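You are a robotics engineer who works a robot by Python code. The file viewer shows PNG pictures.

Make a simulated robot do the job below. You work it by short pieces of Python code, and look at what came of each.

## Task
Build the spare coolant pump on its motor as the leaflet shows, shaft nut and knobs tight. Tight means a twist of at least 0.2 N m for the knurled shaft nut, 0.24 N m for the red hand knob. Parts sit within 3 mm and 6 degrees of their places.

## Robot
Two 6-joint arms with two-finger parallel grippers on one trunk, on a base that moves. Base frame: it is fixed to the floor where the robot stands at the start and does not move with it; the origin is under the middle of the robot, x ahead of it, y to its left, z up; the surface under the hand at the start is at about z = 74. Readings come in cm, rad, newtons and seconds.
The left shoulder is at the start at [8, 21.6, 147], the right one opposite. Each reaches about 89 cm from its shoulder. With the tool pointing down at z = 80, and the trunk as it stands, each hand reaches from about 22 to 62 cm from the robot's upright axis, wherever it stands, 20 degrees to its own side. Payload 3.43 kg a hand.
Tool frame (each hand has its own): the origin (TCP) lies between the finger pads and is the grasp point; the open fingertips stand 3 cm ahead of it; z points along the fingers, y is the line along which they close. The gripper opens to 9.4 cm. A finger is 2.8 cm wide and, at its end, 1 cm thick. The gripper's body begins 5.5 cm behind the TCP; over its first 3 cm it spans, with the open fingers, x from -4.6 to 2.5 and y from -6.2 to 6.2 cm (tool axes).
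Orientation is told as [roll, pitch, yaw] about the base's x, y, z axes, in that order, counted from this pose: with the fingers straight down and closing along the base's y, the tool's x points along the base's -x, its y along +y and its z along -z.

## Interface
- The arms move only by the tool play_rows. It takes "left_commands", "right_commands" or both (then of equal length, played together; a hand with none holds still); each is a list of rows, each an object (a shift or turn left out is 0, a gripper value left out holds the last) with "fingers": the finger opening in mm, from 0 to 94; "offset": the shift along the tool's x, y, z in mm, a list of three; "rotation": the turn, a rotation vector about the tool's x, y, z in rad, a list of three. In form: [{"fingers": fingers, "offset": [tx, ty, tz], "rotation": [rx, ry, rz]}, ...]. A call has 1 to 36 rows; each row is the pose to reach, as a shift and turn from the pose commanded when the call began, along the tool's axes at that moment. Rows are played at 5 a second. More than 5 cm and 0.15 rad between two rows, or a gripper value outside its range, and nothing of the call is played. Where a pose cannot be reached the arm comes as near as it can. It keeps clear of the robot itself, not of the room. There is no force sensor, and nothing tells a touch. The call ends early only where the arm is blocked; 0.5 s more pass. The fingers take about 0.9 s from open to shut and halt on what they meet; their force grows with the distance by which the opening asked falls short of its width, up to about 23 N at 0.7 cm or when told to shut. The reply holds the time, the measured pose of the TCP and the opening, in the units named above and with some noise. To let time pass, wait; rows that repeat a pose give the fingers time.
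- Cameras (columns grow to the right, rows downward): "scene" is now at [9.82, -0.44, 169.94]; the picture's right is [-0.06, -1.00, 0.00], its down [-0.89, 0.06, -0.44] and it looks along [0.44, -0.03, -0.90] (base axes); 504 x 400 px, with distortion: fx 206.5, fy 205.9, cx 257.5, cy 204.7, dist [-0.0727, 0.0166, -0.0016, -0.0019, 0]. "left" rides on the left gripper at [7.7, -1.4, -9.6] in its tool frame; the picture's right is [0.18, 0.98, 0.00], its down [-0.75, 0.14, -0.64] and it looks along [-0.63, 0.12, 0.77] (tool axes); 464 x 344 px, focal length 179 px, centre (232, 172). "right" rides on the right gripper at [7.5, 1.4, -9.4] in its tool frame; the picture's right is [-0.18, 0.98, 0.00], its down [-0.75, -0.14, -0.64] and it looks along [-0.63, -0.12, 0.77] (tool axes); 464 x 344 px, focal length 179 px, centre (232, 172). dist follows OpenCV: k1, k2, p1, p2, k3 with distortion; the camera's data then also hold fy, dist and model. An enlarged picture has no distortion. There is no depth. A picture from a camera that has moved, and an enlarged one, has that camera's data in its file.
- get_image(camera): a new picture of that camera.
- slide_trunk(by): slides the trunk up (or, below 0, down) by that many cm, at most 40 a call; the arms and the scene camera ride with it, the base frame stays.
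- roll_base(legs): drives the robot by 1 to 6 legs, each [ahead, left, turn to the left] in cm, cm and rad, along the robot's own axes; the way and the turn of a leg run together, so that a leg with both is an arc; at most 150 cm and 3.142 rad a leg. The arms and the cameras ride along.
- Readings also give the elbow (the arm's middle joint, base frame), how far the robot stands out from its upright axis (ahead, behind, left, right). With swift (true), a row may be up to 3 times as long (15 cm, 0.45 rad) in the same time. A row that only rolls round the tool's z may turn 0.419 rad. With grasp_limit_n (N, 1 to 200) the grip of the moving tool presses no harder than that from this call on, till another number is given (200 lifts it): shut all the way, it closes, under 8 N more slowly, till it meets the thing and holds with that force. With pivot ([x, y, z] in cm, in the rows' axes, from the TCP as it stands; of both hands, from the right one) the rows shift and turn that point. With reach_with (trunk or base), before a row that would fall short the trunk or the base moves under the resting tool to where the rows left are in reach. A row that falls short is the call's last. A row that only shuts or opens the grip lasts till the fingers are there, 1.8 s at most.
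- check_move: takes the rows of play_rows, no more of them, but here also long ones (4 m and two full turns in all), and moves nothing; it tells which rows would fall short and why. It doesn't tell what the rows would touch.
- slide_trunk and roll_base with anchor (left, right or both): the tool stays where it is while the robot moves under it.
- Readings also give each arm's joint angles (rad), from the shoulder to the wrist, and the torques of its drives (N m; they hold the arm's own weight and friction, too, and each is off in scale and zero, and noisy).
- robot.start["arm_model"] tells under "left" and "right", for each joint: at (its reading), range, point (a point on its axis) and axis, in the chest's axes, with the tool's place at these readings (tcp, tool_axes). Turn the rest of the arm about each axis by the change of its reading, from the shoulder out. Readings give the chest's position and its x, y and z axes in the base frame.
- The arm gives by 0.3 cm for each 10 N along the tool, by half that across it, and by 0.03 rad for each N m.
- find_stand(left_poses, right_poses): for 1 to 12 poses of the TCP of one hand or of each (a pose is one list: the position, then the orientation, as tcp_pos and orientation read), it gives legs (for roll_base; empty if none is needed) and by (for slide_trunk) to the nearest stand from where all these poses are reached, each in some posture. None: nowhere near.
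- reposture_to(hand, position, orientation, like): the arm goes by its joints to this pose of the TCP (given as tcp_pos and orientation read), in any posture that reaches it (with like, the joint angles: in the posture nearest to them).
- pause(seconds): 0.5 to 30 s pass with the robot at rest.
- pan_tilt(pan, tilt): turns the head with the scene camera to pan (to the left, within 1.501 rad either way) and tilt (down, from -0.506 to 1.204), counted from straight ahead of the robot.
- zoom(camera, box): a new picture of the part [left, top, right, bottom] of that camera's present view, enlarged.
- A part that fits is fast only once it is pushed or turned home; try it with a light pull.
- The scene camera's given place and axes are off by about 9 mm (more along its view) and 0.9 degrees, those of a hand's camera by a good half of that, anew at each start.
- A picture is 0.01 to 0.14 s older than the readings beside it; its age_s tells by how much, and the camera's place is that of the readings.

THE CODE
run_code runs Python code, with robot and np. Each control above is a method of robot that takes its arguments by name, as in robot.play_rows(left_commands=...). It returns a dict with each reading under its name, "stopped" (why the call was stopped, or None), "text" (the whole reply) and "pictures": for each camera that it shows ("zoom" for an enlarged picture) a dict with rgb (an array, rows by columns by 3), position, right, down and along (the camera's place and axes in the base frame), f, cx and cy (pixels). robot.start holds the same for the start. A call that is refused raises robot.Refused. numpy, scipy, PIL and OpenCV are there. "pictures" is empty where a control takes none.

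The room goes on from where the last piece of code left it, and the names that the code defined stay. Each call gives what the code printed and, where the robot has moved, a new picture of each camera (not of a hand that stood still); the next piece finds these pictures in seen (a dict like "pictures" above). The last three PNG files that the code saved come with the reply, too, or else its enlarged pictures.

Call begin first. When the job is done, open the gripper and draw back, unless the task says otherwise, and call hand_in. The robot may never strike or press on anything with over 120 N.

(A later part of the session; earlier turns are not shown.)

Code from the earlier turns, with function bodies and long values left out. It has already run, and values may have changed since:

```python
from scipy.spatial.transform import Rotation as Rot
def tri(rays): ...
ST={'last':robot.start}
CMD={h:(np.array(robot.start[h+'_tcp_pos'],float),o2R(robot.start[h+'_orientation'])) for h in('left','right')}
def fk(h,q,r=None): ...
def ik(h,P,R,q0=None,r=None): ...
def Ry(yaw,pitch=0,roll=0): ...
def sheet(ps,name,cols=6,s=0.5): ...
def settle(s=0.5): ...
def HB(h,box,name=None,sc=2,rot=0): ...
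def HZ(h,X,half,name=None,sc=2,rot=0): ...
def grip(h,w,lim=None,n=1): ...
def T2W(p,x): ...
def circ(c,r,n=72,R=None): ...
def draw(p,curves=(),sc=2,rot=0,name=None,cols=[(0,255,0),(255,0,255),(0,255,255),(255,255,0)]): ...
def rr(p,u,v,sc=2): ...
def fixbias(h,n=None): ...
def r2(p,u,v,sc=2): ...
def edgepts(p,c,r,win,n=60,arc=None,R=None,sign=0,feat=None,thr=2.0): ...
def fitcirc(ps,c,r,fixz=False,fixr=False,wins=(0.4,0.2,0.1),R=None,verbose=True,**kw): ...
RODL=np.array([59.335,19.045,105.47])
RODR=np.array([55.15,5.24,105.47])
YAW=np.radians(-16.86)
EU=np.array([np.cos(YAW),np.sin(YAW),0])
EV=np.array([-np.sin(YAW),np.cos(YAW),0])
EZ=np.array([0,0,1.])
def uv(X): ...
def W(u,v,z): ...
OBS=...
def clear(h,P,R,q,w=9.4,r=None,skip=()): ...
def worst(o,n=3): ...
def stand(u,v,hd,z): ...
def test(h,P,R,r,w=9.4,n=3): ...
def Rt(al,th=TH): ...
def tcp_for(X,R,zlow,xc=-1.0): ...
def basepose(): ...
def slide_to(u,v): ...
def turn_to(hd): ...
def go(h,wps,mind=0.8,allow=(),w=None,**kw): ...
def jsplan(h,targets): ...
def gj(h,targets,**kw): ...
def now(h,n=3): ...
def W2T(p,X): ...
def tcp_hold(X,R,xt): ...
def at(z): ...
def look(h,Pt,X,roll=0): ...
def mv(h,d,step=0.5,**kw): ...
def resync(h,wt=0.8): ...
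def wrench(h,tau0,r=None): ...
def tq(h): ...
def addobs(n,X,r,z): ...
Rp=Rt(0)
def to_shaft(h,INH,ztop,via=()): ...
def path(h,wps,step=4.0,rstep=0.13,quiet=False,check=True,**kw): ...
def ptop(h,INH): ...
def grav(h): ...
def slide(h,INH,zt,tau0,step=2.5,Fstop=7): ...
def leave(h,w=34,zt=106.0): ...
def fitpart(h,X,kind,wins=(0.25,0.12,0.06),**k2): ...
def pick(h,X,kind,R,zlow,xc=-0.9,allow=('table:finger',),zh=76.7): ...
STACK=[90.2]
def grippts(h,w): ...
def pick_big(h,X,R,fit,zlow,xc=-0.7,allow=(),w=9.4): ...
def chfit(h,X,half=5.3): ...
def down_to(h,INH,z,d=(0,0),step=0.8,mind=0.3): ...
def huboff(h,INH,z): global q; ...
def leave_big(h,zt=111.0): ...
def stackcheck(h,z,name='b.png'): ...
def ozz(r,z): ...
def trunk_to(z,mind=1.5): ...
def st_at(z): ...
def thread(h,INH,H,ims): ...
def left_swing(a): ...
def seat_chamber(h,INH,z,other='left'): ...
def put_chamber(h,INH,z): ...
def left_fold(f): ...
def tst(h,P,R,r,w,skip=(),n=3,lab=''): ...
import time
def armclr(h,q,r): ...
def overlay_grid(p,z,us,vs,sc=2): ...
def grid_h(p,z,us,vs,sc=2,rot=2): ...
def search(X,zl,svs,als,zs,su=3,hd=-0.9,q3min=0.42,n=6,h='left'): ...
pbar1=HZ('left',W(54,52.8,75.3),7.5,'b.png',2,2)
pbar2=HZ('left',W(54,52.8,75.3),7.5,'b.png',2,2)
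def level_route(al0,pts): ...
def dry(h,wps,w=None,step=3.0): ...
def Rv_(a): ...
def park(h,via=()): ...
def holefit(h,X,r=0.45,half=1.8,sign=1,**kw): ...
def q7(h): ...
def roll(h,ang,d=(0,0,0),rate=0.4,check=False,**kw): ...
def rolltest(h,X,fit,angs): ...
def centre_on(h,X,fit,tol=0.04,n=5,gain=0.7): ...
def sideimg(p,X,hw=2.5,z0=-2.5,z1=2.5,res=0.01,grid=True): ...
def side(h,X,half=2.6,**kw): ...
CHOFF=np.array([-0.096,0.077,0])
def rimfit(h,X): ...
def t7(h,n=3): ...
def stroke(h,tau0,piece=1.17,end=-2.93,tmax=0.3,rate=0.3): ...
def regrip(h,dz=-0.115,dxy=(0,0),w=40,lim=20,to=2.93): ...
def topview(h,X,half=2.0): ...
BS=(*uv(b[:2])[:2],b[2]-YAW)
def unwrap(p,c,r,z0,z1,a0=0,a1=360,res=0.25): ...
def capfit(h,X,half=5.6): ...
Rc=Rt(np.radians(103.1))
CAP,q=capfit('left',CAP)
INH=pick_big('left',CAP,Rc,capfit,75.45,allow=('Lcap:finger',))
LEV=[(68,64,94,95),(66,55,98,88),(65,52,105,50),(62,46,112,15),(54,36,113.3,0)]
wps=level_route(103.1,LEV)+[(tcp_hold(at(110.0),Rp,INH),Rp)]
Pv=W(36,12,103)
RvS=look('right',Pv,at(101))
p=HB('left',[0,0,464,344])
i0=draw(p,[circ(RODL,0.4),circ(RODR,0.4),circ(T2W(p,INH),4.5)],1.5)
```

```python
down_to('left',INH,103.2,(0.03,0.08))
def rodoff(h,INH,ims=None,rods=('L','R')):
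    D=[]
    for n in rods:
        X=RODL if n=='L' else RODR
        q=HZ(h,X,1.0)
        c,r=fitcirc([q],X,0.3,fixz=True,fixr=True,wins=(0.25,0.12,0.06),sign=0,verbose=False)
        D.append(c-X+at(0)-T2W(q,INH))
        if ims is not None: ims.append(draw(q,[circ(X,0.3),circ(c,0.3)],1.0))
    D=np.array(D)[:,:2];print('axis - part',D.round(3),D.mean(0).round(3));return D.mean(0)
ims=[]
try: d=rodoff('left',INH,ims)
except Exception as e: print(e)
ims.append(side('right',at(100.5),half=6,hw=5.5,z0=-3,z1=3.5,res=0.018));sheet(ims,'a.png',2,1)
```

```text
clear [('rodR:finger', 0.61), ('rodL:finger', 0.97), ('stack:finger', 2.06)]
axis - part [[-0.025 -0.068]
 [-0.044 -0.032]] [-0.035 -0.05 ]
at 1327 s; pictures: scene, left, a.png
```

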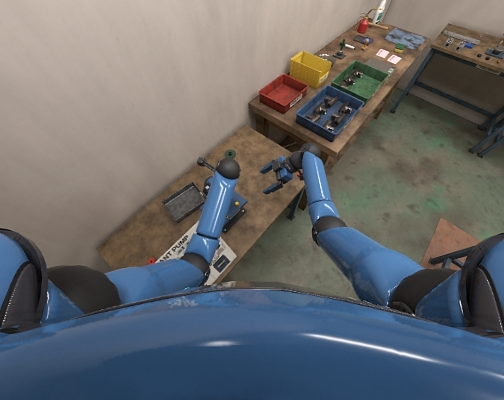

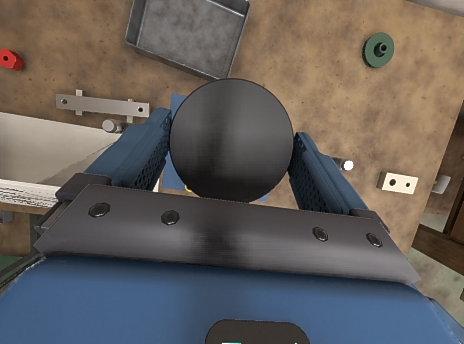

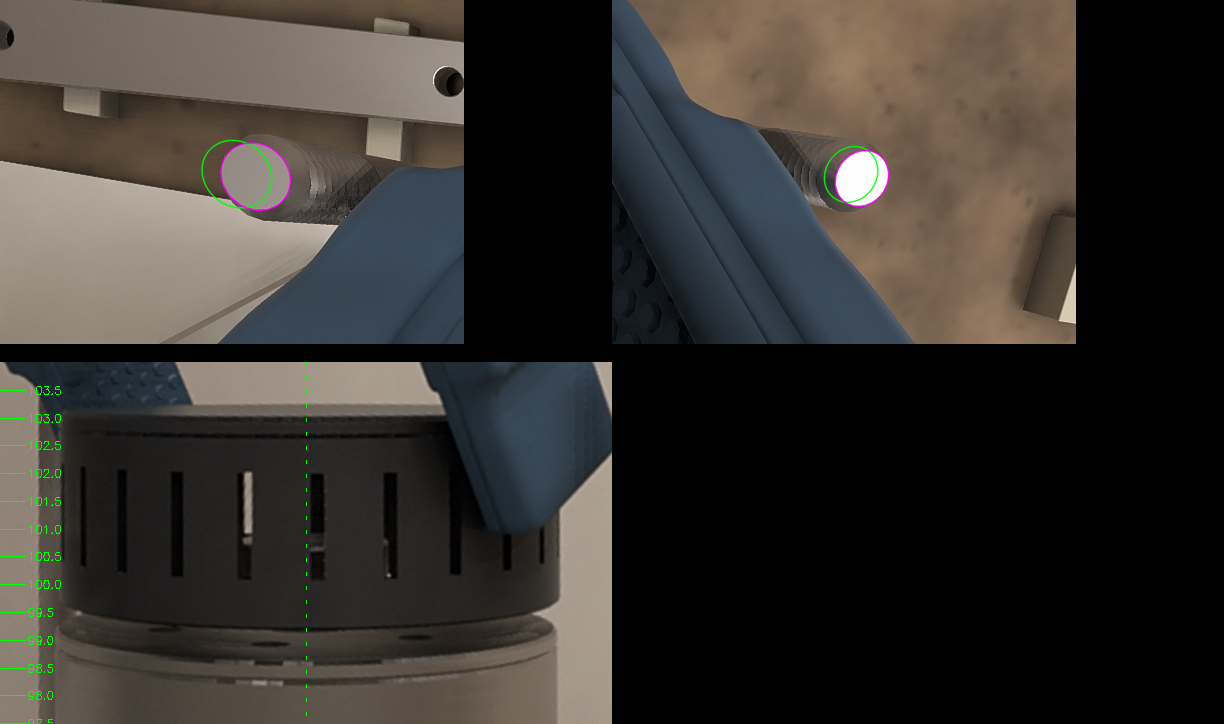

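```python
mv('left',[-0.05,-0.01,-0.15],0.1);d=rodoff('left',INH);t1=tq('left')
for i in range(10):
    e=d+CHOFF[:2]/2
    mv('left',[0.3*e[0],0.3*e[1],-0.13],0.08);F=wrench('left',t1);d=rodoff('left',INH);print('  top',ptop('left',INH).round(2),F)
    if F[2]<-3: break
sheet([side('right',at(100.5),half=6,hw=5.5,z0=-4.5,z1=3.5,res=0.012)],'a.png',2,1)
```

```text
axis - part [[-0.039 -0.051]
 [-0.049  0.03 ]] [-0.044 -0.01 ]
axis - part [[ 0.141 -0.005]
 [ 0.098 -0.023]] [ 0.12  -0.014]
  top 102.93 [-0.1  0.1  0.3]
axis - part [[ 0.104 -0.01 ]
 [ 0.1    0.091]] [0.102 0.04 ]
  top 102.77 [-0.   0.1 -0. ]
axis - part [[ 0.065 -0.008]
 [ 0.043  0.005]] [ 0.054 -0.001]
  top 102.68 [-0.4  0.2 -0.9]
axis - part [[ 0.071 -0.025]
 [ 0.064  0.043]] [0.067 0.009]
  top 102.62 [-0.4 -0.5 -3.5]
at 1333 s; pictures: scene, left, a.png
```

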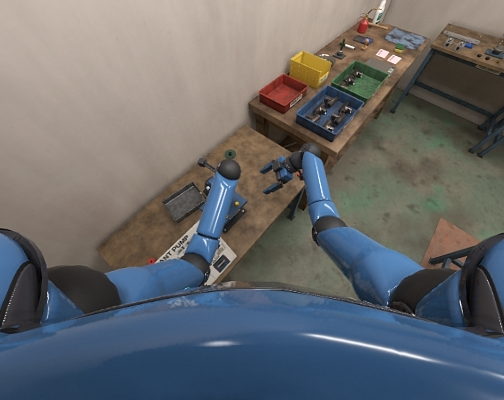

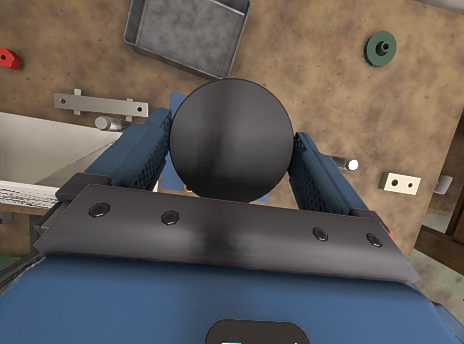

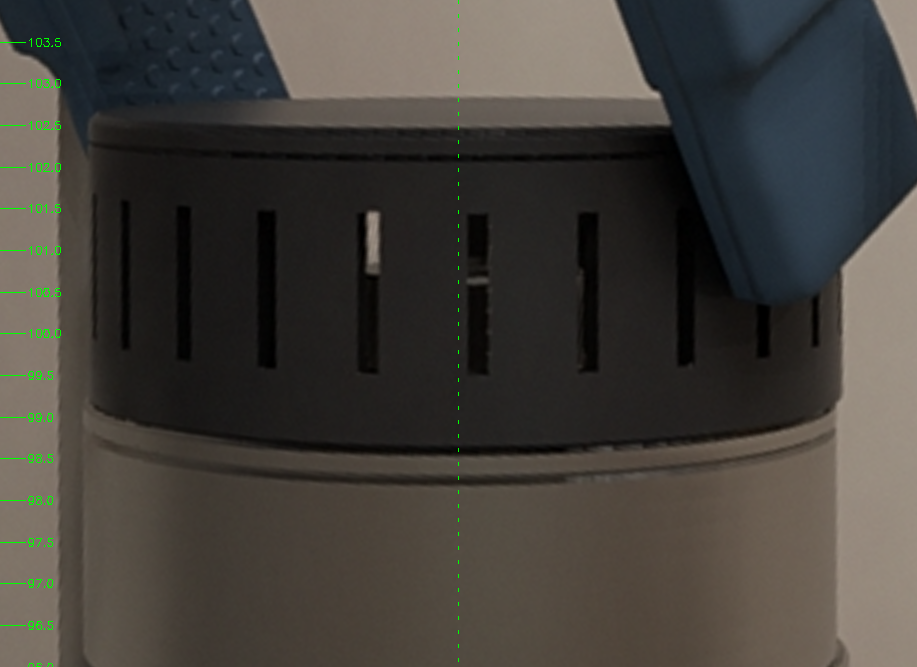

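```python
mv('left',[0,0,0.05]);grip('left',94,n=2);settle()
go('left',[(CMD['left'][0]+[0,0,2.8],None)],step=0.4,mind=-9,quiet=True)
P=CMD['left'][0].copy();P[2]=111.0;go('left',[(P,None)],step=1.5,mind=0.3);settle()
OBS.pop('nut');STACK[0]=102.7
def capcheck(h,ims):
    q=HZ(h,at(103.5),7.0)
    c,r=fitcirc([q],at(102.6),4.48,fixz=True,wins=(0.3,0.15,0.08),sign=1,arc=None)
    C=[]
    for X in(RODL,RODR):
        q2=HZ(h,X,1.0);q2={**q2};
        cc,_=fitcirc([q2],X,0.3,fixz=True,fixr=True,wins=(0.25,0.12,0.06),sign=0,verbose=False);C.append(W2T(q2,cc));ims.append(draw(q2,[circ(cc,0.3)],0.7))
    m=T2W(q,np.mean(C,0));print('cap - rods mid',(c-m)[:2].round(3),'rod sep',np.linalg.norm(C[0]-C[1]).round(3));ims.insert(0,draw(q,[circ(c,r)],1.3))
ims=[]
capcheck('left',ims);ims.append(side('right',at(99),half=8,hw=7,z0=-5,z1=5.5,res=0.023));sheet(ims,'a.png',2,1)
print(uv(tri([r2(pbar1,137,289),r2(pbar2,137,376)])[0]),uv(tri([r2(pbar1,824,373),r2(pbar2,836,470)])[0]))
```

```text
left width 9.39 None
clear [('rodR:finger', 0.51), ('rodL:finger', 0.81), ('stack:finger', 2.85)]
clear [('rodR:finger', 0.97), ('rodL:finger', 1.26), ('nut:finger', 5.04)]
left t 1337.7 pos [56.39, 12.57, 111.13] ori [0.004, 0.517, 2.849] w 9.39 q [-0.288, 0.265, 0.0, 1.824, -0.49, -1.838, -2.157] tq [0.32, 13.61, -0.69, 5.88, -0.63, 0.32, 0.0] stop None
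c [ 57.16   12.045 102.6  ] r 4.511 n 59 mad 0.003 inl 1.0
cap - rods mid [-0.01  -0.214] rod sep 14.582
[53.99 59.98 75.98] [54.98 45.53 75.89]
at 1338 s; pictures: scene, left, a.png
```

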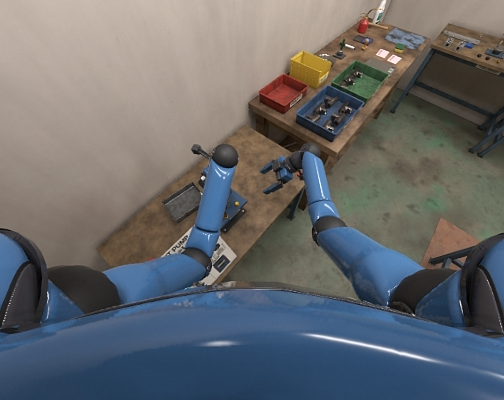

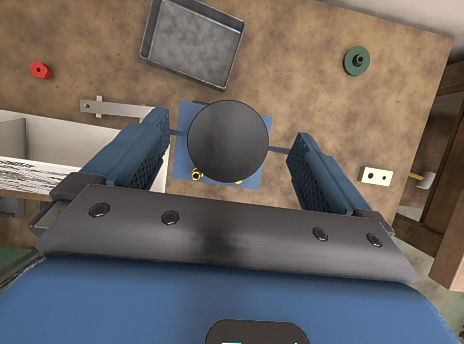

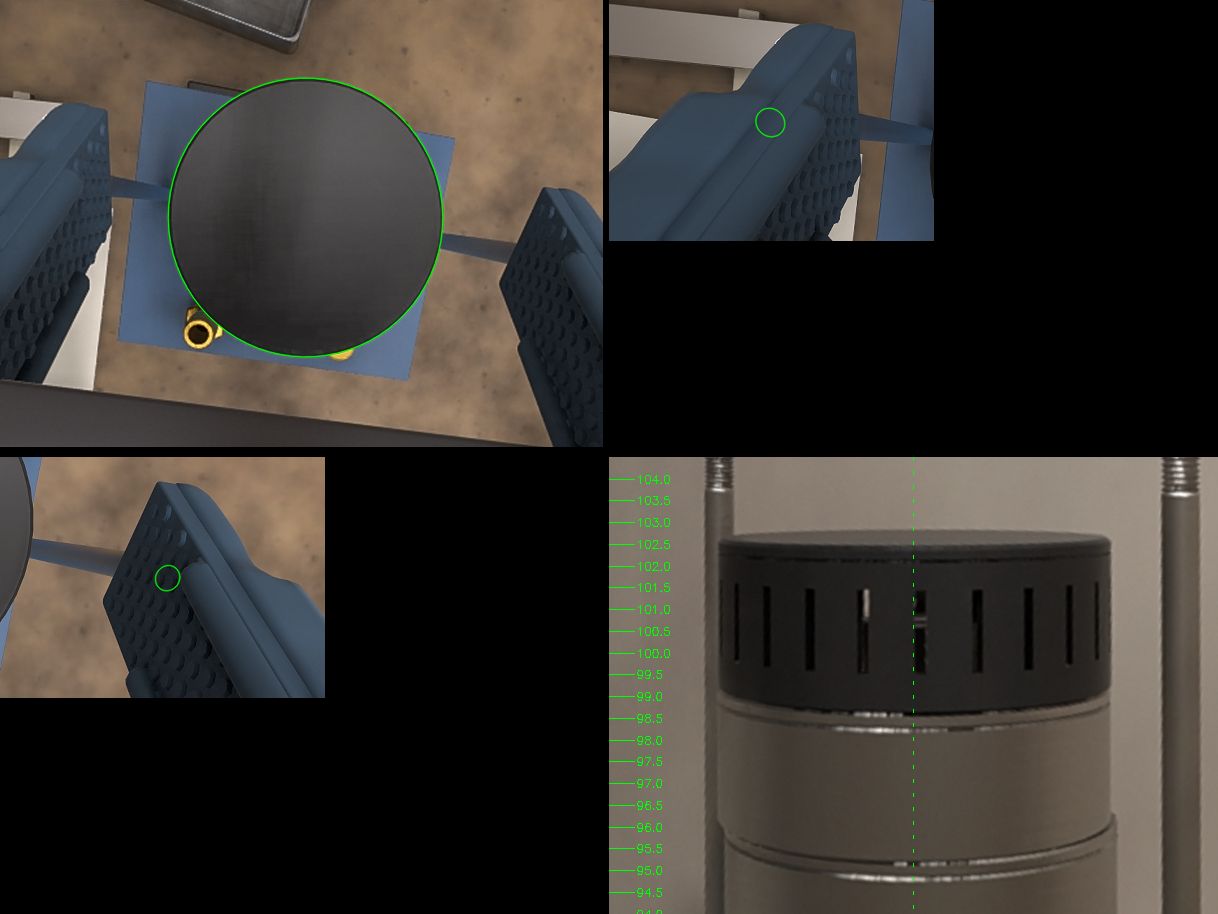

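```python
grip('left',10);settle()
ims=[];capcheck('left',ims);sheet(ims,'a.png',3,1)
```

```text
left width 0.93 None
c [ 57.157  12.046 102.6  ] r 4.51 n 41 mad 0.003 inl 1.0
cap - rods mid [-0.102  0.026] rod sep 14.38
at 1340 s; pictures: scene, left, a.png
```

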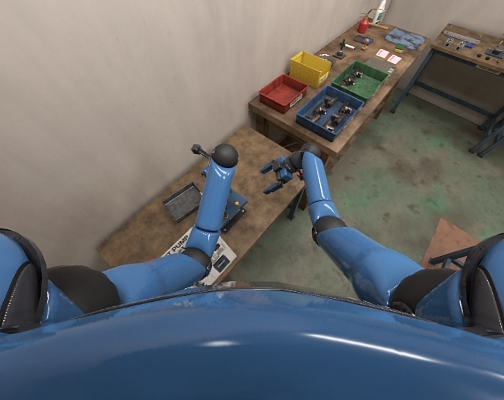

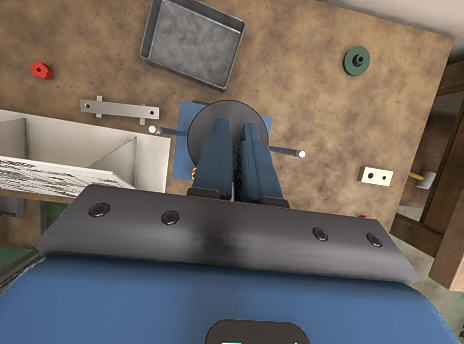

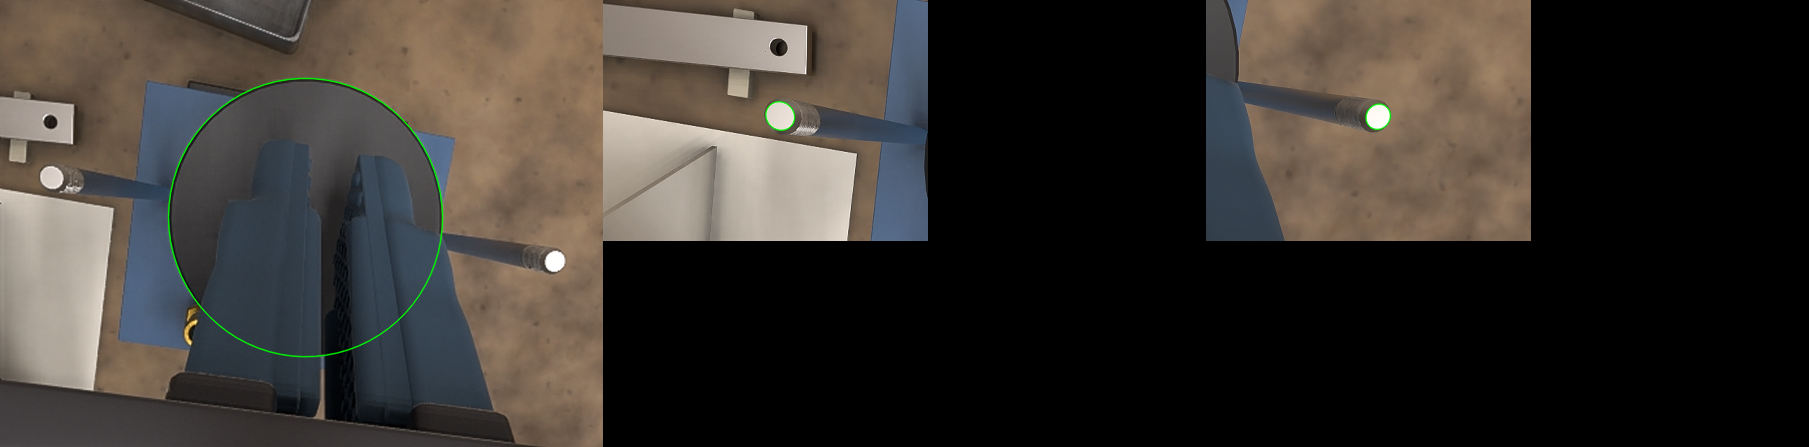

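```python
BH=[W(53.99,59.98,75.95),W(54.98,45.53,75.95)];BARC=(BH[0]+BH[1])/2;bd=(BH[0]-BH[1]);bd/=np.linalg.norm(bd);BAZ=np.arctan2(bd@EV,bd@EU);print(np.degrees(BAZ))
def barpose(th,sgn,s=0.0,zlow=75.1,C=None,baz=None):
    C=BARC if C is None else C;baz=BAZ if baz is None else baz
    R=Rt(baz+(np.pi if sgn<0 else 0),th);d=np.array([np.cos(YAW+baz),np.sin(YAW+baz),0])
    return tcp_for(C+s*d,R,zlow,-0.7 if th>0.1 else 0),R
t0=time.time();L=[]
for su in(2.5,8):
  for sv in range(-6,70,6):
    for z in(150.37,147,144,141,138,135):
      r=stand(su,sv,-1.0,z);sh=fk('left',np.zeros(7),r)[2][1]
      for th,sg in((0,1),(0.26,1),(0.52,1),(0.26,-1),(0.52,-1)):
        P,R=barpose(th,sg);dd=np.linalg.norm(P-20.5*R[:,2]-sh)
        if dd>67.9 or dd<60: continue
        q_,e=ik('left',P,R,q0=[1.2,.3,0,1.0,0,-1.2,0],r=r)
        if e<0.05 and q_[3]>0.42: L.append((float(round(armclr('left',q_,r),1)),su,sv,z,th,sg,q_[[0,1,3,4,5,6]].round(2)))
L.sort(key=lambda x:-x[0])
for su in(2.5,8):
    for l in [l for l in L if l[1]==su][:9]: print(l)
print(time.time()-t0)
```

```text
93.91933012052156
(0.1, 2.5, 12, 150.37, 0.26, 1, array([ 1.8 ,  0.43,  0.56, -0.26, -0.82, -2.13]))
(-0.4, 2.5, 18, 150.37, 0, 1, array([ 1.79,  0.37,  0.67, -0.  , -1.04, -2.29]))
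(-0.9, 2.5, 24, 150.37, 0.26, -1, array([ 1.79,  0.35,  0.69,  0.21, -1.22,  0.76]))
(-1.3, 2.5, 18, 150.37, 0.26, 1, array([ 1.69,  0.24,  0.86, -0.26, -0.96, -2.05]))
(-1.3, 2.5, 18, 147, 0.52, 1, array([ 1.56,  0.1 ,  1.09, -0.55, -1.  , -1.8 ]))
(-1.4, 2.5, 18, 150.37, 0.52, 1, array([ 1.56,  0.18,  0.87, -0.61, -0.88, -1.7 ]))
(-1.4, 2.5, 30, 150.37, 0.52, -1, array([ 1.79,  0.42,  0.48,  0.4 , -1.29,  0.66]))
(-1.5, 2.5, 24, 150.37, 0.52, 1, array([ 1.4 ,  0.08,  0.99, -0.6 , -0.98, -1.58]))
(-1.5, 2.5, 66, 150.37, 0.26, 1, array([ 0.33,  0.22,  0.89, -0.2 , -1.29, -0.76]))
(-0.7, 8, 66, 150.37, 0.52, 1, array([ 0.13,  0.28,  0.71, -0.3 , -1.43, -0.52]))
(-0.8, 8, 24, 150.37, 0.52, 1, array([ 1.48, -0.07,  1.16, -0.59, -0.96, -1.67]))
(-1.4, 8, 18, 150.37, 0.26, 1, array([ 1.79,  0.1 ,  1.05, -0.24, -0.98, -2.17]))
(-1.6, 8, 24, 150.37, 0, 1, array([ 1.78,  0.07,  1.1 , -0.  , -1.17, -2.28]))
(-1.7, 8, 66, 150.37, 0.26, 1, array([ 0.23,  0.08,  1.07, -0.18, -1.35, -0.68]))
(-2.0, 8, 18, 150.37, 0.52, 1, array([ 1.65,  0.03,  1.06, -0.58, -0.87, -1.82]))
(-2.0, 8, 30, 150.37, 0.26, -1, array([ 1.78,  0.05,  1.1 ,  0.2 , -1.33,  0.8 ]))
(-2.0, 8, 60, 150.37, 0.52, 1, array([ 0.25,  0.12,  0.94, -0.35, -1.47, -0.64]))
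(-2.2, 8, 24, 150.37, 0.26, 1, array([ 1.65, -0.02,  1.19, -0.25, -1.04, -2.04]))
9.273868322372437
at 1340 s; pictures: none, as the robot has not moved
```

```python
b=basepose();Rz=Rot.from_euler('z',b[2]).as_matrix();B0=np.array([b[0],b[1],0])
Pq=B0+Rz@np.array([54,-21,100.]);Rq=Ry(b[2]+np.pi-0.55,0.15);print(uv(Pq));test('right',Pq,Rq,ST['last'])
gj('right',[(W(26,10,106),Ry(YAW+0.8,-0.4)),(Pq,Rq)],mind=3);settle()
p=HB('right',[0,0,464,344]);pbase=p
cur=[np.array([B0+Rz@np.array([r_*np.cos(a),r_*np.sin(a),25]) for a in np.linspace(-np.pi,np.pi,73)]) for r_ in(10,20,30)]
edge=np.array([W(28,v_,74) for v_ in np.linspace(10,85,20)])
draw(p,cur+[edge],2.2,0,'a.png');print(uv(p['position']))
```

```text
[ 20.05   5.1  100.  ]
   [ 20.05   5.1  100.  ] [-0.051  0.23   0.     1.594 -0.085 -1.7   -2.558] 0.0 [('plate:finger', 22.25), ('table:finger', 22.95), ('plug:finger', 26.02)]
clear [('rodR:finger', 15.06), ('stack:finger', 16.5), ('plate:finger', 16.99)]
right t 1343.4 pos [20.44, -0.74, 99.93] ori [0.001, 0.145, 1.414] w 9.41 q [-0.051, 0.229, 0.0, 1.592, -0.084, -1.7, -2.562] tq [0.06, 13.8, -0.8, 6.45, -0.04, 0.19, -0.15] stop None
[ 19.03  -1.87 111.51]
at 1344 s; pictures: scene, right, a.png
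```

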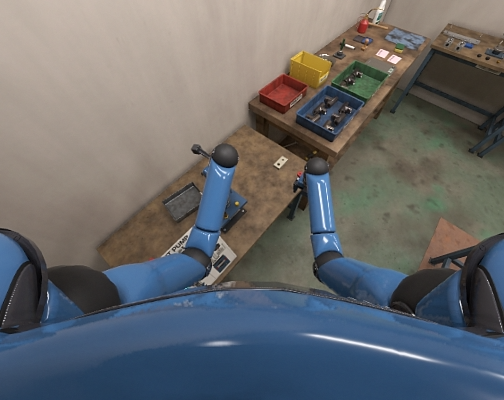

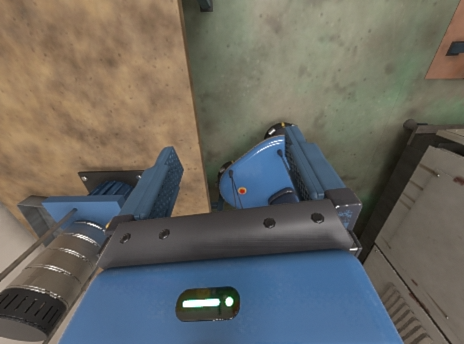

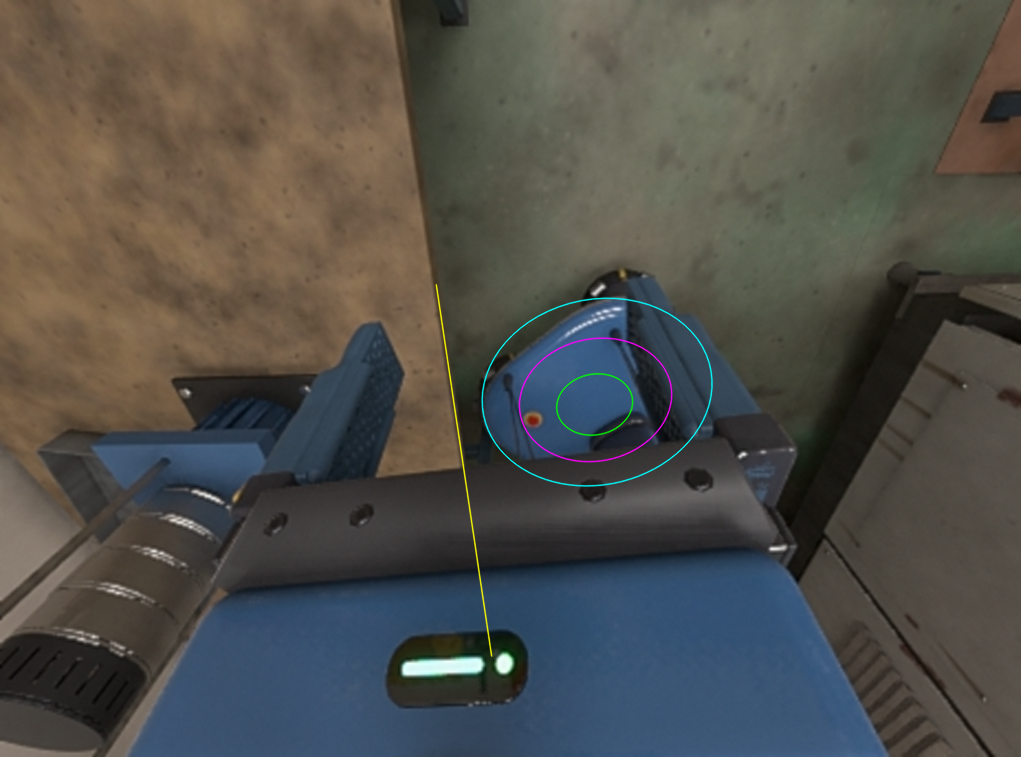

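```python
Pq2=W(12,5,84);Rq2=Ry(YAW+np.radians(85),-0.45);test('right',Pq2,Rq2,ST['last'])
for tt in((W(14,6,88),Ry(YAW+np.radians(88),-0.3)),(W(12,8,92),Ry(YAW+np.radians(88),-0.35)),(W(14,8,85),Ry(YAW+np.radians(80),-0.35))): test('right',*tt,ST['last'])
print(worst(clear('right',W(14,8,85),Ry(YAW+np.radians(80),-0.35),np.array(ST['last']['right_joint angles']))))
```

```text
[12.  5. 84.] [ 0.246  0.695  0.     0.218  0.228 -1.314 -2.719] 0.06 [('table:finger', 12.3), ('table:hand', 17.51), ('K1:hand', 25.41)]
   [14.  6. 88.] [ 0.161  0.367  0.     0.994  0.157 -1.617 -2.597] 0.0 [('table:finger', 13.57), ('table:hand', 20.35), ('plate:finger', 23.98)]
   [12.  8. 92.] [ 0.189  0.272  0.     1.253  0.18  -1.826 -2.592] 0.0 [('table:finger', 17.96), ('table:hand', 24.64), ('plate:finger', 25.21)]
   [14.  8. 85.] [ 0.168  0.361  0.     0.891  0.221 -1.527 -2.491] 0.0 [('table:finger', 11.42), ('table:hand', 17.81), ('plate:finger', 23.22)]
[('table:finger', 11.42), ('table:hand', 17.81), ('plate:finger', 23.22)]
at 1344 s; pictures: none, as the robot has not moved
```

```python
gj('right',[(W(14,8,85),Ry(YAW+np.radians(80),-0.35+0.7))],mind=3) if False else None
Pq2=W(16,6,84);Rq2=Ry(YAW+np.radians(88)+np.pi,0.35)
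# camera on the far side, looking toward the robot
for tt in((W(16,6,86),Ry(YAW+np.radians(88),-0.4)),):
    test('right',*tt,ST['last']);gj('right',[tt],mind=3);settle()
p=HB('right',[0,0,464,344]);pbase2=p
edge=np.array([W(28,v_,74) for v_ in np.linspace(15,85,20)])
cur=[np.array([B0+Rz@np.array([r_*np.cos(a),r_*np.sin(a),74]) for a in np.linspace(-np.pi,np.pi,73)]) for r_ in(10,20)]
draw(p,cur+[edge],2.2,2,'a.png');print(uv(p['position']))
```

```text
[16.  6. 86.] [ 0.147  0.543  0.     0.608  0.213 -1.494 -2.623] 0.0 [('table:finger', 10.74), ('table:hand', 17.35), ('plate:finger', 22.09)]
clear [('table:finger', 10.74), ('table:hand', 17.35), ('plate:finger', 20.94)]
right t 1346.0 pos [17.03, 1.26, 86.04] ori [-0.004, -0.402, 1.247] w 9.41 q [0.147, 0.532, 0.0, 0.627, 0.215, -1.501, -2.625] tq [-0.13, 16.49, -0.82, 5.38, 0.16, -0.34, -0.17] stop None
[13.69 -5.71 92.31]
at 1347 s; pictures: scene, right, a.png
```

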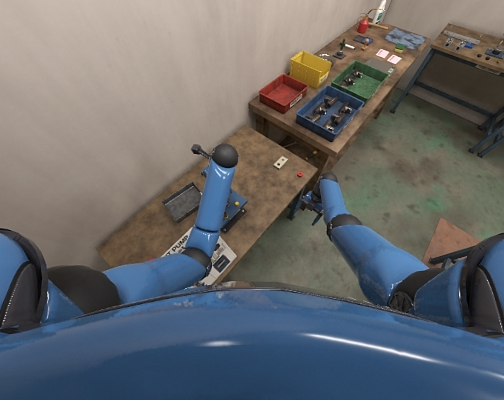

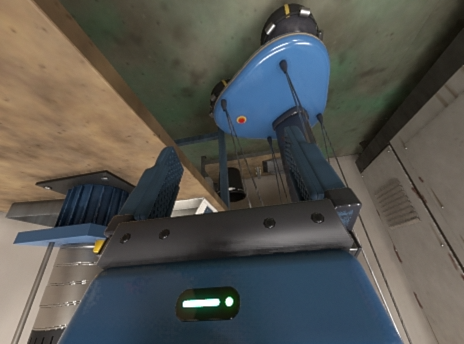

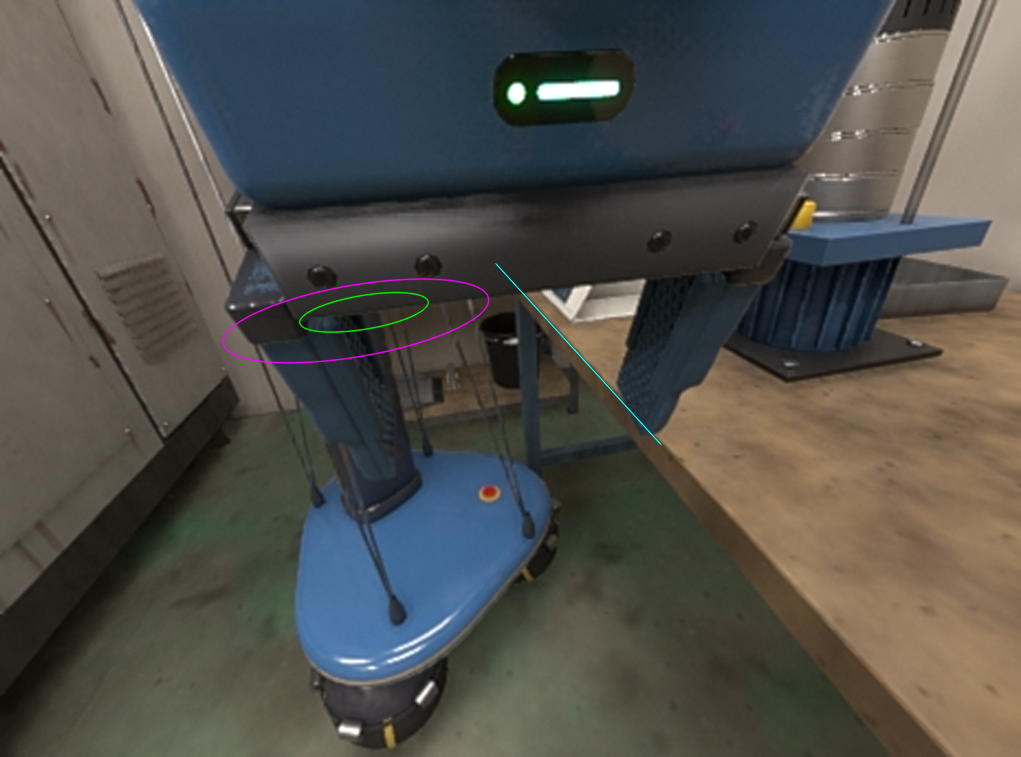

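```python
A1=tri([r2(pbase2,528,522,2.2),rr(pbase,508,384,2.2)]);print('anchor',uv(A1[0]),A1[1],(Rz.T@(A1[0]-B0)).round(1))
# the long stay: second point from the same picture, assumed to lie in the plane through the anchor and the column
A2=tri([r2(pbase2,395,603,2.2),rr(pbase,617,335,2.2)]);print('anchor2',uv(A2[0]),A2[1],(Rz.T@(A2[0]-B0)).round(1))
col=B0+Rz@np.array([-13,0,0]);o,d=r2(pbase2,470,305,2.2);n_=np.cross(A1[0]-col,EZ);X=o+d*((A1[0]-o)@n_)/(d@n_);print('stay point',uv(X),(Rz.T@(X-B0)).round(1))
t0=time.time();L=[]
for h,hd in(('right',0.9),('left',-0.55),('left',-0.75)):
 for su in(2.5,6,9):
  for sv in range(0,42,3):
    for z in(150.37,148,146,144,142):
      r=stand(su,sv,hd,z);sh=fk(h,np.zeros(7),r)[2][1]
      for th,sg in((0,1),(0.26,1),(0.26,-1),(0.52,-1)):
        P,R=barpose(th,sg);dd=np.linalg.norm(P-20.5*R[:,2]-sh)
        if dd>67.9 or dd<63.5: continue
        q_,e=ik(h,P,R,q0=[1.2 if h=='left' else 0,.3,0,.7,0,-1.2,0],r=r)
        if e<0.05 and q_[3]>0.42: L.append((float(round(armclr(h,q_,r),1)),h,hd,su,sv,z,th,sg,q_[[0,1,3,4,5,6]].round(2)))
L.sort(key=lambda x:-x[0])
for h in('left','right'):
  for su in(2.5,6,9):
    for l in [l for l in L if l[3]==su and l[1]==h][:4]: print(l)
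print(time.time()-t0)
```

```text
anchor [24.47 49.05 30.75] [0.132, 0.132] [22.8 10.2 30.7]
anchor2 [ 0.84 33.87 37.04] [0.039, 0.039] [ 19.6 -17.7  37. ]
stay point [18.54 53.17 74.6 ] [15.8  8.2 74.6]
(0.2, 'left', -0.75, 2.5, 12, 150.37, 0, 1, array([ 1.52,  0.47,  0.49, -0.  , -0.96, -2.27]))
(-0.3, 'left', -0.75, 2.5, 9, 150.37, 0.26, 1, array([ 1.47,  0.41,  0.58, -0.28, -0.85, -2.06]))
(-0.3, 'left', -0.75, 2.5, 9, 148, 0, 1, array([ 1.57,  0.49,  0.56, -0.  , -1.04, -2.32]))
(-0.4, 'left', -0.55, 2.5, 12, 150.37, 0, 1, array([ 1.21,  0.43,  0.57, -0.  , -1.  , -2.17]))
(0.5, 'left', -0.75, 6, 9, 150.37, 0, 1, array([ 1.62,  0.46,  0.51, -0.  , -0.97, -2.38]))
(0.2, 'left', -0.55, 6, 3, 150.37, 0.26, 1, array([ 1.33,  0.46,  0.5 , -0.28, -0.81, -2.1 ]))
(0.2, 'left', -0.75, 6, 3, 146, 0, 1, array([ 1.7 ,  0.56,  0.51, -0.  , -1.06, -2.46]))
(0.2, 'left', -0.75, 6, 6, 148, 0, 1, array([ 1.67,  0.49,  0.55, -0.  , -1.04, -2.42]))
(0.7, 'left', -0.75, 9, 12, 150.37, 0.26, -1, array([ 1.72,  0.48,  0.46,  0.18, -1.15,  0.58]))
(0.4, 'left', -0.55, 9, 0, 150.37, 0.26, 1, array([ 1.42,  0.47,  0.48, -0.26, -0.78, -2.21]))
(0.4, 'left', -0.75, 9, 9, 148, 0.26, -1, array([ 1.76,  0.51,  0.49,  0.16, -1.22,  0.56]))
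(0.2, 'left', -0.75, 9, 9, 150.37, 0, 1, array([ 1.68,  0.35,  0.69, -0.  , -1.05, -2.43]))
(0.3, 'right', 0.9, 2.5, 24, 150.37, 0.26, 1, array([ 0.11,  0.46,  0.49,  0.27, -0.8 ,  2.11]))
(-0.1, 'right', 0.9, 2.5, 15, 144, 0.26, 1, array([-0.01,  0.6 ,  0.48,  0.22, -0.9 ,  2.3 ]))
(-0.2, 'right', 0.9, 2.5, 18, 146, 0.26, 1, array([ 0.02,  0.53,  0.54,  0.23, -0.9 ,  2.25]))
(-0.2, 'right', 0.9, 2.5, 21, 148, 0.26, 1, array([ 0.07,  0.48,  0.56,  0.24, -0.87,  2.19]))
(0.2, 'right', 0.9, 6, 27, 150.37, 0, 1, array([ 0.01,  0.39,  0.64,  0.  , -1.03,  2.39]))
(0.1, 'right', 0.9, 6, 21, 150.37, 0.26, 1, array([ 0.01,  0.45,  0.51,  0.25, -0.78,  2.23]))
(-0.2, 'right', 0.9, 6, 18, 144, 0, 1, array([-0.1 ,  0.56,  0.58,  0.  , -1.14,  2.51]))
(-0.2, 'right', 0.9, 6, 24, 150.37, 0.26, 1, array([ 0.05,  0.33,  0.72,  0.24, -0.88,  2.21]))
(0.9, 'right', 0.9, 9, 24, 150.37, 0, 1, array([-0.09,  0.42,  0.58,  0.  , -1.  ,  2.49]))
(0.7, 'right', 0.9, 9, 18, 146, 0, 1, array([-0.16,  0.54,  0.53,  0.  , -1.08,  2.56]))
(0.6, 'right', 0.9, 9, 21, 148, 0, 1, array([-0.12,  0.47,  0.6 ,  0.  , -1.06,  2.53]))
(0.4, 'right', 0.9, 9, 30, 150.37, 0.26, -1, array([-0.09,  0.4 ,  0.6 , -0.17, -1.21, -0.58]))
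16.414580583572388
at 1347 s; pictures: none, as the robot has not moved
```

```python
def barpose2(th,ph,s=0.0,zlow=75.15,flip=False,C=None,baz=None):
    """th: lean along the bar (+: fingers point to +v); ph: lean about the bar (+: wrist away from the leaflet)"""
    C=BARC if C is None else C;baz=BAZ if baz is None else baz
    d=np.array([np.cos(YAW+baz),np.sin(YAW+baz),0])
    R=Rt(baz,th) if not flip else Rt(baz+np.pi,-th)
    R=Rot.from_rotvec(d*ph).as_matrix()@R
    tip=np.array([C[0],C[1],zlow+1.4*abs(np.sin(th))])+s*d
    return tip-3*R[:,2],R
P,R=barpose2(0,0.15);print(uv(P-20.5*R[:,2]))
t0=time.time();L=[]
for hd in(-0.55,-0.75):
 for su in(2.5,5.5):
  for sv in np.arange(-3,42,1.5):
    for z in(150.37,148,146):
      r=stand(su,sv,hd,z);sh=fk('left',np.zeros(7),r)[2][1]
      for th in(-0.26,0,0.26):
       for ph in(0,0.09,0.16):
        P,R=barpose2(th,ph);dd=np.linalg.norm(P-20.5*R[:,2]-sh)
        if dd>68.3 or dd<66.8: continue
        q_,e=ik('left',P,R,q0=[1.2,.3,0,.7,0,-1.2,-2],r=r)
        if e<0.05 and q_[3]>0.33 and q_[0]<1.8: L.append((float(round(armclr('left',q_,r),1)),hd,su,float(sv),z,th,ph,q_[[0,1,3,4,5,6]].round(2)))
L.sort(key=lambda x:-x[0])
for ph in(0,0.09,0.16):
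    for l in [l for l in L if l[6]==ph][:6]: print(l)
print(time.time()-t0)
```

```text
[57.99 53.   98.39]
(1.0, -0.55, 5.5, 1.5, 150.37, 0.26, 0, array([ 1.33,  0.55,  0.33, -0.3 , -0.73, -2.08]))
(0.8, -0.75, 2.5, 6.0, 150.37, 0.26, 0, array([ 1.51,  0.54,  0.35, -0.3 , -0.74, -2.06]))
(0.7, -0.75, 5.5, 9.0, 150.37, 0, 0, array([ 1.62,  0.48,  0.48, -0.  , -0.96, -2.37]))
(0.6, -0.55, 5.5, 3.0, 148, 0, 0, array([ 1.4 ,  0.59,  0.36, -0.  , -0.95, -2.36]))
(0.4, -0.75, 2.5, 7.5, 148, 0, 0, array([ 1.59,  0.58,  0.39, -0.  , -0.97, -2.34]))
(0.4, -0.75, 5.5, 15.0, 150.37, -0.26, 0, array([ 1.62,  0.49,  0.43,  0.2 , -1.12, -2.48]))
(2.3, -0.75, 5.5, 10.5, 150.37, 0, 0.09, array([ 1.56,  0.53,  0.38, -0.07, -0.98, -2.27]))
(2.1, -0.55, 5.5, 9.0, 150.37, 0, 0.09, array([ 1.28,  0.54,  0.35, -0.07, -0.97, -2.19]))
(2.0, -0.75, 2.5, 13.5, 150.37, 0, 0.09, array([ 1.46,  0.54,  0.36, -0.07, -0.97, -2.18]))
(2.0, -0.75, 5.5, 16.5, 150.37, -0.26, 0.09, array([ 1.57,  0.55,  0.33,  0.14, -1.12, -2.39]))
(1.7, -0.75, 5.5, 4.5, 146, 0, 0.09, array([ 1.64,  0.61,  0.41, -0.08, -1.08, -2.36]))
(1.7, -0.75, 5.5, 7.5, 148, 0, 0.09, array([ 1.6 ,  0.54,  0.46, -0.07, -1.07, -2.32]))
(2.7, -0.75, 5.5, 9.0, 148, 0, 0.16, array([ 1.56,  0.56,  0.41, -0.12, -1.09, -2.25]))
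(2.5, -0.55, 5.5, 7.5, 148, 0, 0.16, array([ 1.28,  0.57,  0.38, -0.11, -1.09, -2.18]))
(2.5, -0.55, 5.5, 12.0, 150.37, 0, 0.16, array([ 1.21,  0.5 ,  0.43, -0.1 , -1.06, -2.11]))
(2.5, -0.75, 2.5, 16.5, 150.37, 0, 0.16, array([ 1.39,  0.5 ,  0.42, -0.1 , -1.06, -2.09]))
(2.5, -0.75, 5.5, 13.5, 150.37, 0, 0.16, array([ 1.49,  0.47,  0.49, -0.11, -1.08, -2.18]))
(2.4, -0.75, 2.5, 12.0, 148, 0, 0.16, array([ 1.47,  0.57,  0.39, -0.11, -1.09, -2.16]))
10.672715663909912
at 1347 s; pictures: none, as the robot has not moved
```

```python
park('right',[(W(18,8,100),Ry(YAW+0.8,-0.4))])
go('left',[(CMD['left'][0]+[0,0,1.5]-4*EU,None)],step=2,mind=1.5,quiet=True)
park('left');grip('left',60)
fixbias('left',1);fixbias('right',1)
slide_to(3.0,11.0);turn_to(-0.75)
b=basepose();print(uv(b[:2]))
slide_to(4.0,10.5)
for h in CMD: resync(h);print(now(h))
b=basepose();BS=(*uv(b[:2])[:2],b[2]-YAW);print(BS)
for ph in(0.1,0.14,0.17):
  for z in(149,148.5,148,147.5,147):
    r=stand(*BS,z);P,R=barpose2(0,ph);q_,e=ik('left',P,R,q0=[1.2,.3,0,.7,0,-1.2,-2],r=r);print(ph,z,q_[[0,1,3,4,5,6]],e,worst(clear('left',P,R,q_,6.0,r,skip=('Lbar',)),4))
```

```text
clear [('table:finger', 11.39), ('table:hand', 18.39), ('plate:finger', 21.66)]
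clear [('stack:finger', 5.5), ('rodR:finger', 6.16), ('rodL:finger', 6.42)]
clear [('rodL:finger', 3.06), ('stack:finger', 4.83), ('leaflet:finger', 5.3)]
left width 5.97 None
bias left 1 [ 0.0709  0.1118  0.05   -0.0004  0.0088  0.0005] [0. 0. 0. 0. 0. 0.]
bias right 1 [-0.1856  0.1106 -0.12    0.0043 -0.0052 -0.0023] [0. 0. 0. 0. 0. 0.]
left meas-cmd [ 0.07 -0.4  -0.04] [ 0.0018  0.0008 -0.004 ]
right meas-cmd [-0.16 -0.19 -0.05] [0.0002 0.0021 0.0002]
base [ 6.08  9.33 -1.18] [ 3.11 10.69  0.  ] -0.886 None
left meas-cmd [ 0.27 -0.16 -0.03] [ 0.0009  0.0005 -0.001 ]
right meas-cmd [ 0.25 -0.08  0.02] [-0.0027  0.0006  0.0042]
base [ 5.87   9.1   -1.047] [ 2.98 10.41  0.  ] -0.753 None
[ 2.98 10.41  0.  ]
left meas-cmd [ 0.1  -0.25 -0.23] [ 0.0013 -0.0003  0.0004]
right meas-cmd [-0.09 -0.37 -0.04] [-0.0018  0.0011  0.0032]
base [ 7.19   9.17  -1.047] [ 4.22 10.86  0.  ] -0.753 None
[('rodR:finger', 15.73), ('rodR:hand', 15.82), ('stack:finger', 19.34)]
[('bins:finger', 13.17), ('rbench:finger', 18.2), ('bins:hand', 20.16)]
(np.float64(4.22), np.float64(10.86), np.float64(-0.752737488113756))
0.1 149 [ 1.534  0.494  0.504 -0.075 -1.075 -2.246] 0.0 [('table:finger', 0.75), ('leaflet:finger', 1.32), ('leaflet:hand', 1.4), ('leaflet:arm', 1.48)]
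0.1 148.5 [ 1.534  0.467  0.572 -0.073 -1.116 -2.249] 0.0 [('table:finger', 0.75), ('leaflet:arm', 1.05), ('leaflet:finger', 1.32), ('leaflet:hand', 1.4)]
0.1 148 [ 1.534  0.445  0.629 -0.072 -1.151 -2.252] 0.0 [('leaflet:arm', 0.66), ('table:finger', 0.75), ('leaflet:finger', 1.32), ('leaflet:hand', 1.4)]
0.1 147.5 [ 1.534  0.427  0.679 -0.071 -1.183 -2.255] 0.0 [('leaflet:arm', 0.26), ('table:finger', 0.75), ('leaflet:finger', 1.32), ('leaflet:hand', 1.4)]
0.1 147 [ 1.534  0.411  0.724 -0.07  -1.212 -2.257] 0.0 [('leaflet:arm', -0.12), ('table:finger', 0.75), ('leaflet:finger', 1.32), ('leaflet:hand', 1.4)]
0.14 149 [ 1.521  0.575  0.345 -0.105 -1.03  -2.211] 0.0 [('table:finger', 0.59), ('leaflet:finger', 1.36), ('leaflet:hand', 1.78), ('leaflet:arm', 2.8)]
0.14 148.5 [ 1.521  0.525  0.462 -0.102 -1.096 -2.219] 0.0 [('table:finger', 0.59), ('leaflet:finger', 1.36), ('leaflet:hand', 1.78), ('leaflet:arm', 2.11)]
0.14 148 [ 1.521  0.494  0.539 -0.099 -1.142 -2.224] 0.0 [('table:finger', 0.59), ('leaflet:finger', 1.36), ('leaflet:arm', 1.54), ('leaflet:hand', 1.78)]
0.14 147.5 [ 1.521  0.471  0.6   -0.098 -1.18  -2.228] 0.0 [('table:finger', 0.59), ('leaflet:arm', 1.09), ('leaflet:finger', 1.36), ('leaflet:hand', 1.78)]
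0.14 147 [ 1.521  0.451  0.653 -0.096 -1.213 -2.232] 0.0 [('table:finger', 0.59), ('leaflet:arm', 0.66), ('leaflet:finger', 1.36), ('leaflet:hand', 1.78)]
0.17 149 [ 1.511  0.638  0.218 -0.129 -0.987 -2.183] 0.27 [('table:finger', 0.48), ('leaflet:finger', 1.39), ('leaflet:hand', 2.08), ('leaflet:arm', 3.83)]
0.17 148.5 [ 1.511  0.603  0.305 -0.125 -1.043 -2.19 ] 0.0 [('table:finger', 0.48), ('leaflet:finger', 1.39), ('leaflet:hand', 2.08), ('leaflet:arm', 3.31)]
0.17 148 [ 1.511  0.544  0.443 -0.12  -1.121 -2.201] 0.0 [('table:finger', 0.48), ('leaflet:finger', 1.39), ('leaflet:hand', 2.08), ('leaflet:arm', 2.44)]
0.17 147.5 [ 1.511  0.511  0.524 -0.118 -1.169 -2.208] 0.0 [('table:finger', 0.48), ('leaflet:finger', 1.39), ('leaflet:arm', 1.84), ('leaflet:hand', 2.08)]
0.17 147 [ 1.511  0.486  0.587 -0.116 -1.207 -2.212] 0.0 [('table:finger', 0.48), ('leaflet:arm', 1.33), ('leaflet:finger', 1.39), ('leaflet:hand', 2.08)]
at 1366 s; pictures: scene, right, left
```

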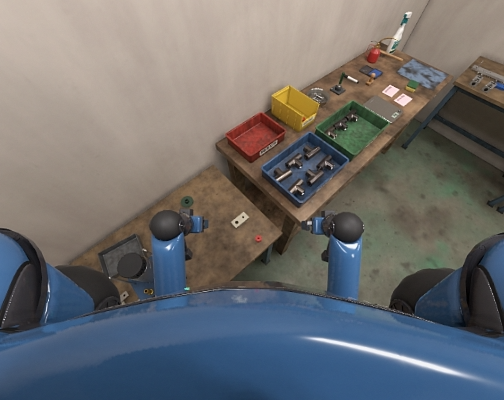

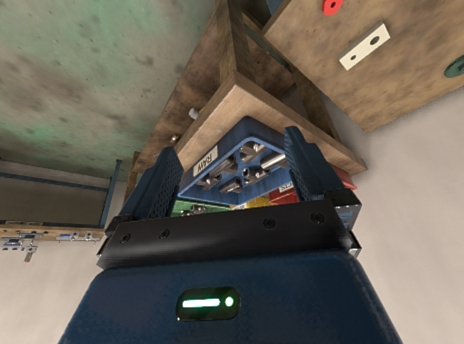

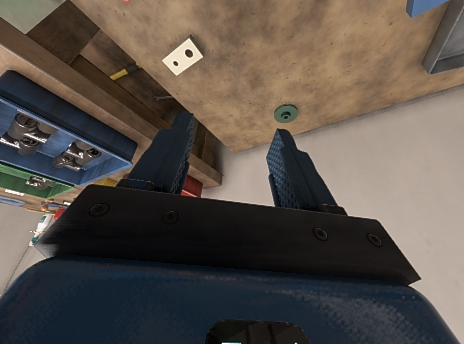

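```python
PH=0.15;ZT=148.5
PF,RF=barpose2(0,PH)
def sphere_pts(h,P,R,als):
    sh=fk(h,np.zeros(7))[2][1];wr=P-20.5*R[:,2];d=wr-sh;ax=np.cross(d,EZ);ax/=np.linalg.norm(ax)
    return [(sh+Rot.from_rotvec(ax*a).as_matrix()@d+20.5*R[:,2],R) for a in als]
SPH=sphere_pts('left',PF+[0,0,150.37-ZT],RF,[0.36,0.3,0.24,0.18,0.12,0.09,0.06,0.03,0.0])
VIA=[(W(56,14,114),Ry(YAW-0.2,-0.3)),(W(62,36,113),Ry(YAW+0.9,-0.2)),(W(65,55,106),Ry(YAW+2.6,0.0))]
wps,_=jsplan('left',VIA+SPH[:1]);dry('left',wps+SPH[1:],6.0,step=5)
```

```text
Traceback (most recent call last):
  File "code183", line 8, in <module>
    wps,_=jsplan('left',VIA+SPH[:1]);dry('left',wps+SPH[1:],6.0,step=5)
          ~~~~~~^^^^^^^^^^^^^^^^^^^^
  File "code43", line 12, in jsplan
    if e>0.05: raise RuntimeError('no ik %s %s %s'%(uv(P),q1,e))
               ^^^^^^^^^^^^^^^^^^^^^^^^^^^^^^^^^^^^^^^^^^^^^^^^^
RuntimeError: no ik [ 56.  14. 114.] [ 0.536 -0.105  0.     2.428 -0.006 -2.007  0.013] 0.63
at 1366 s; pictures: none, as the robot has not moved
```

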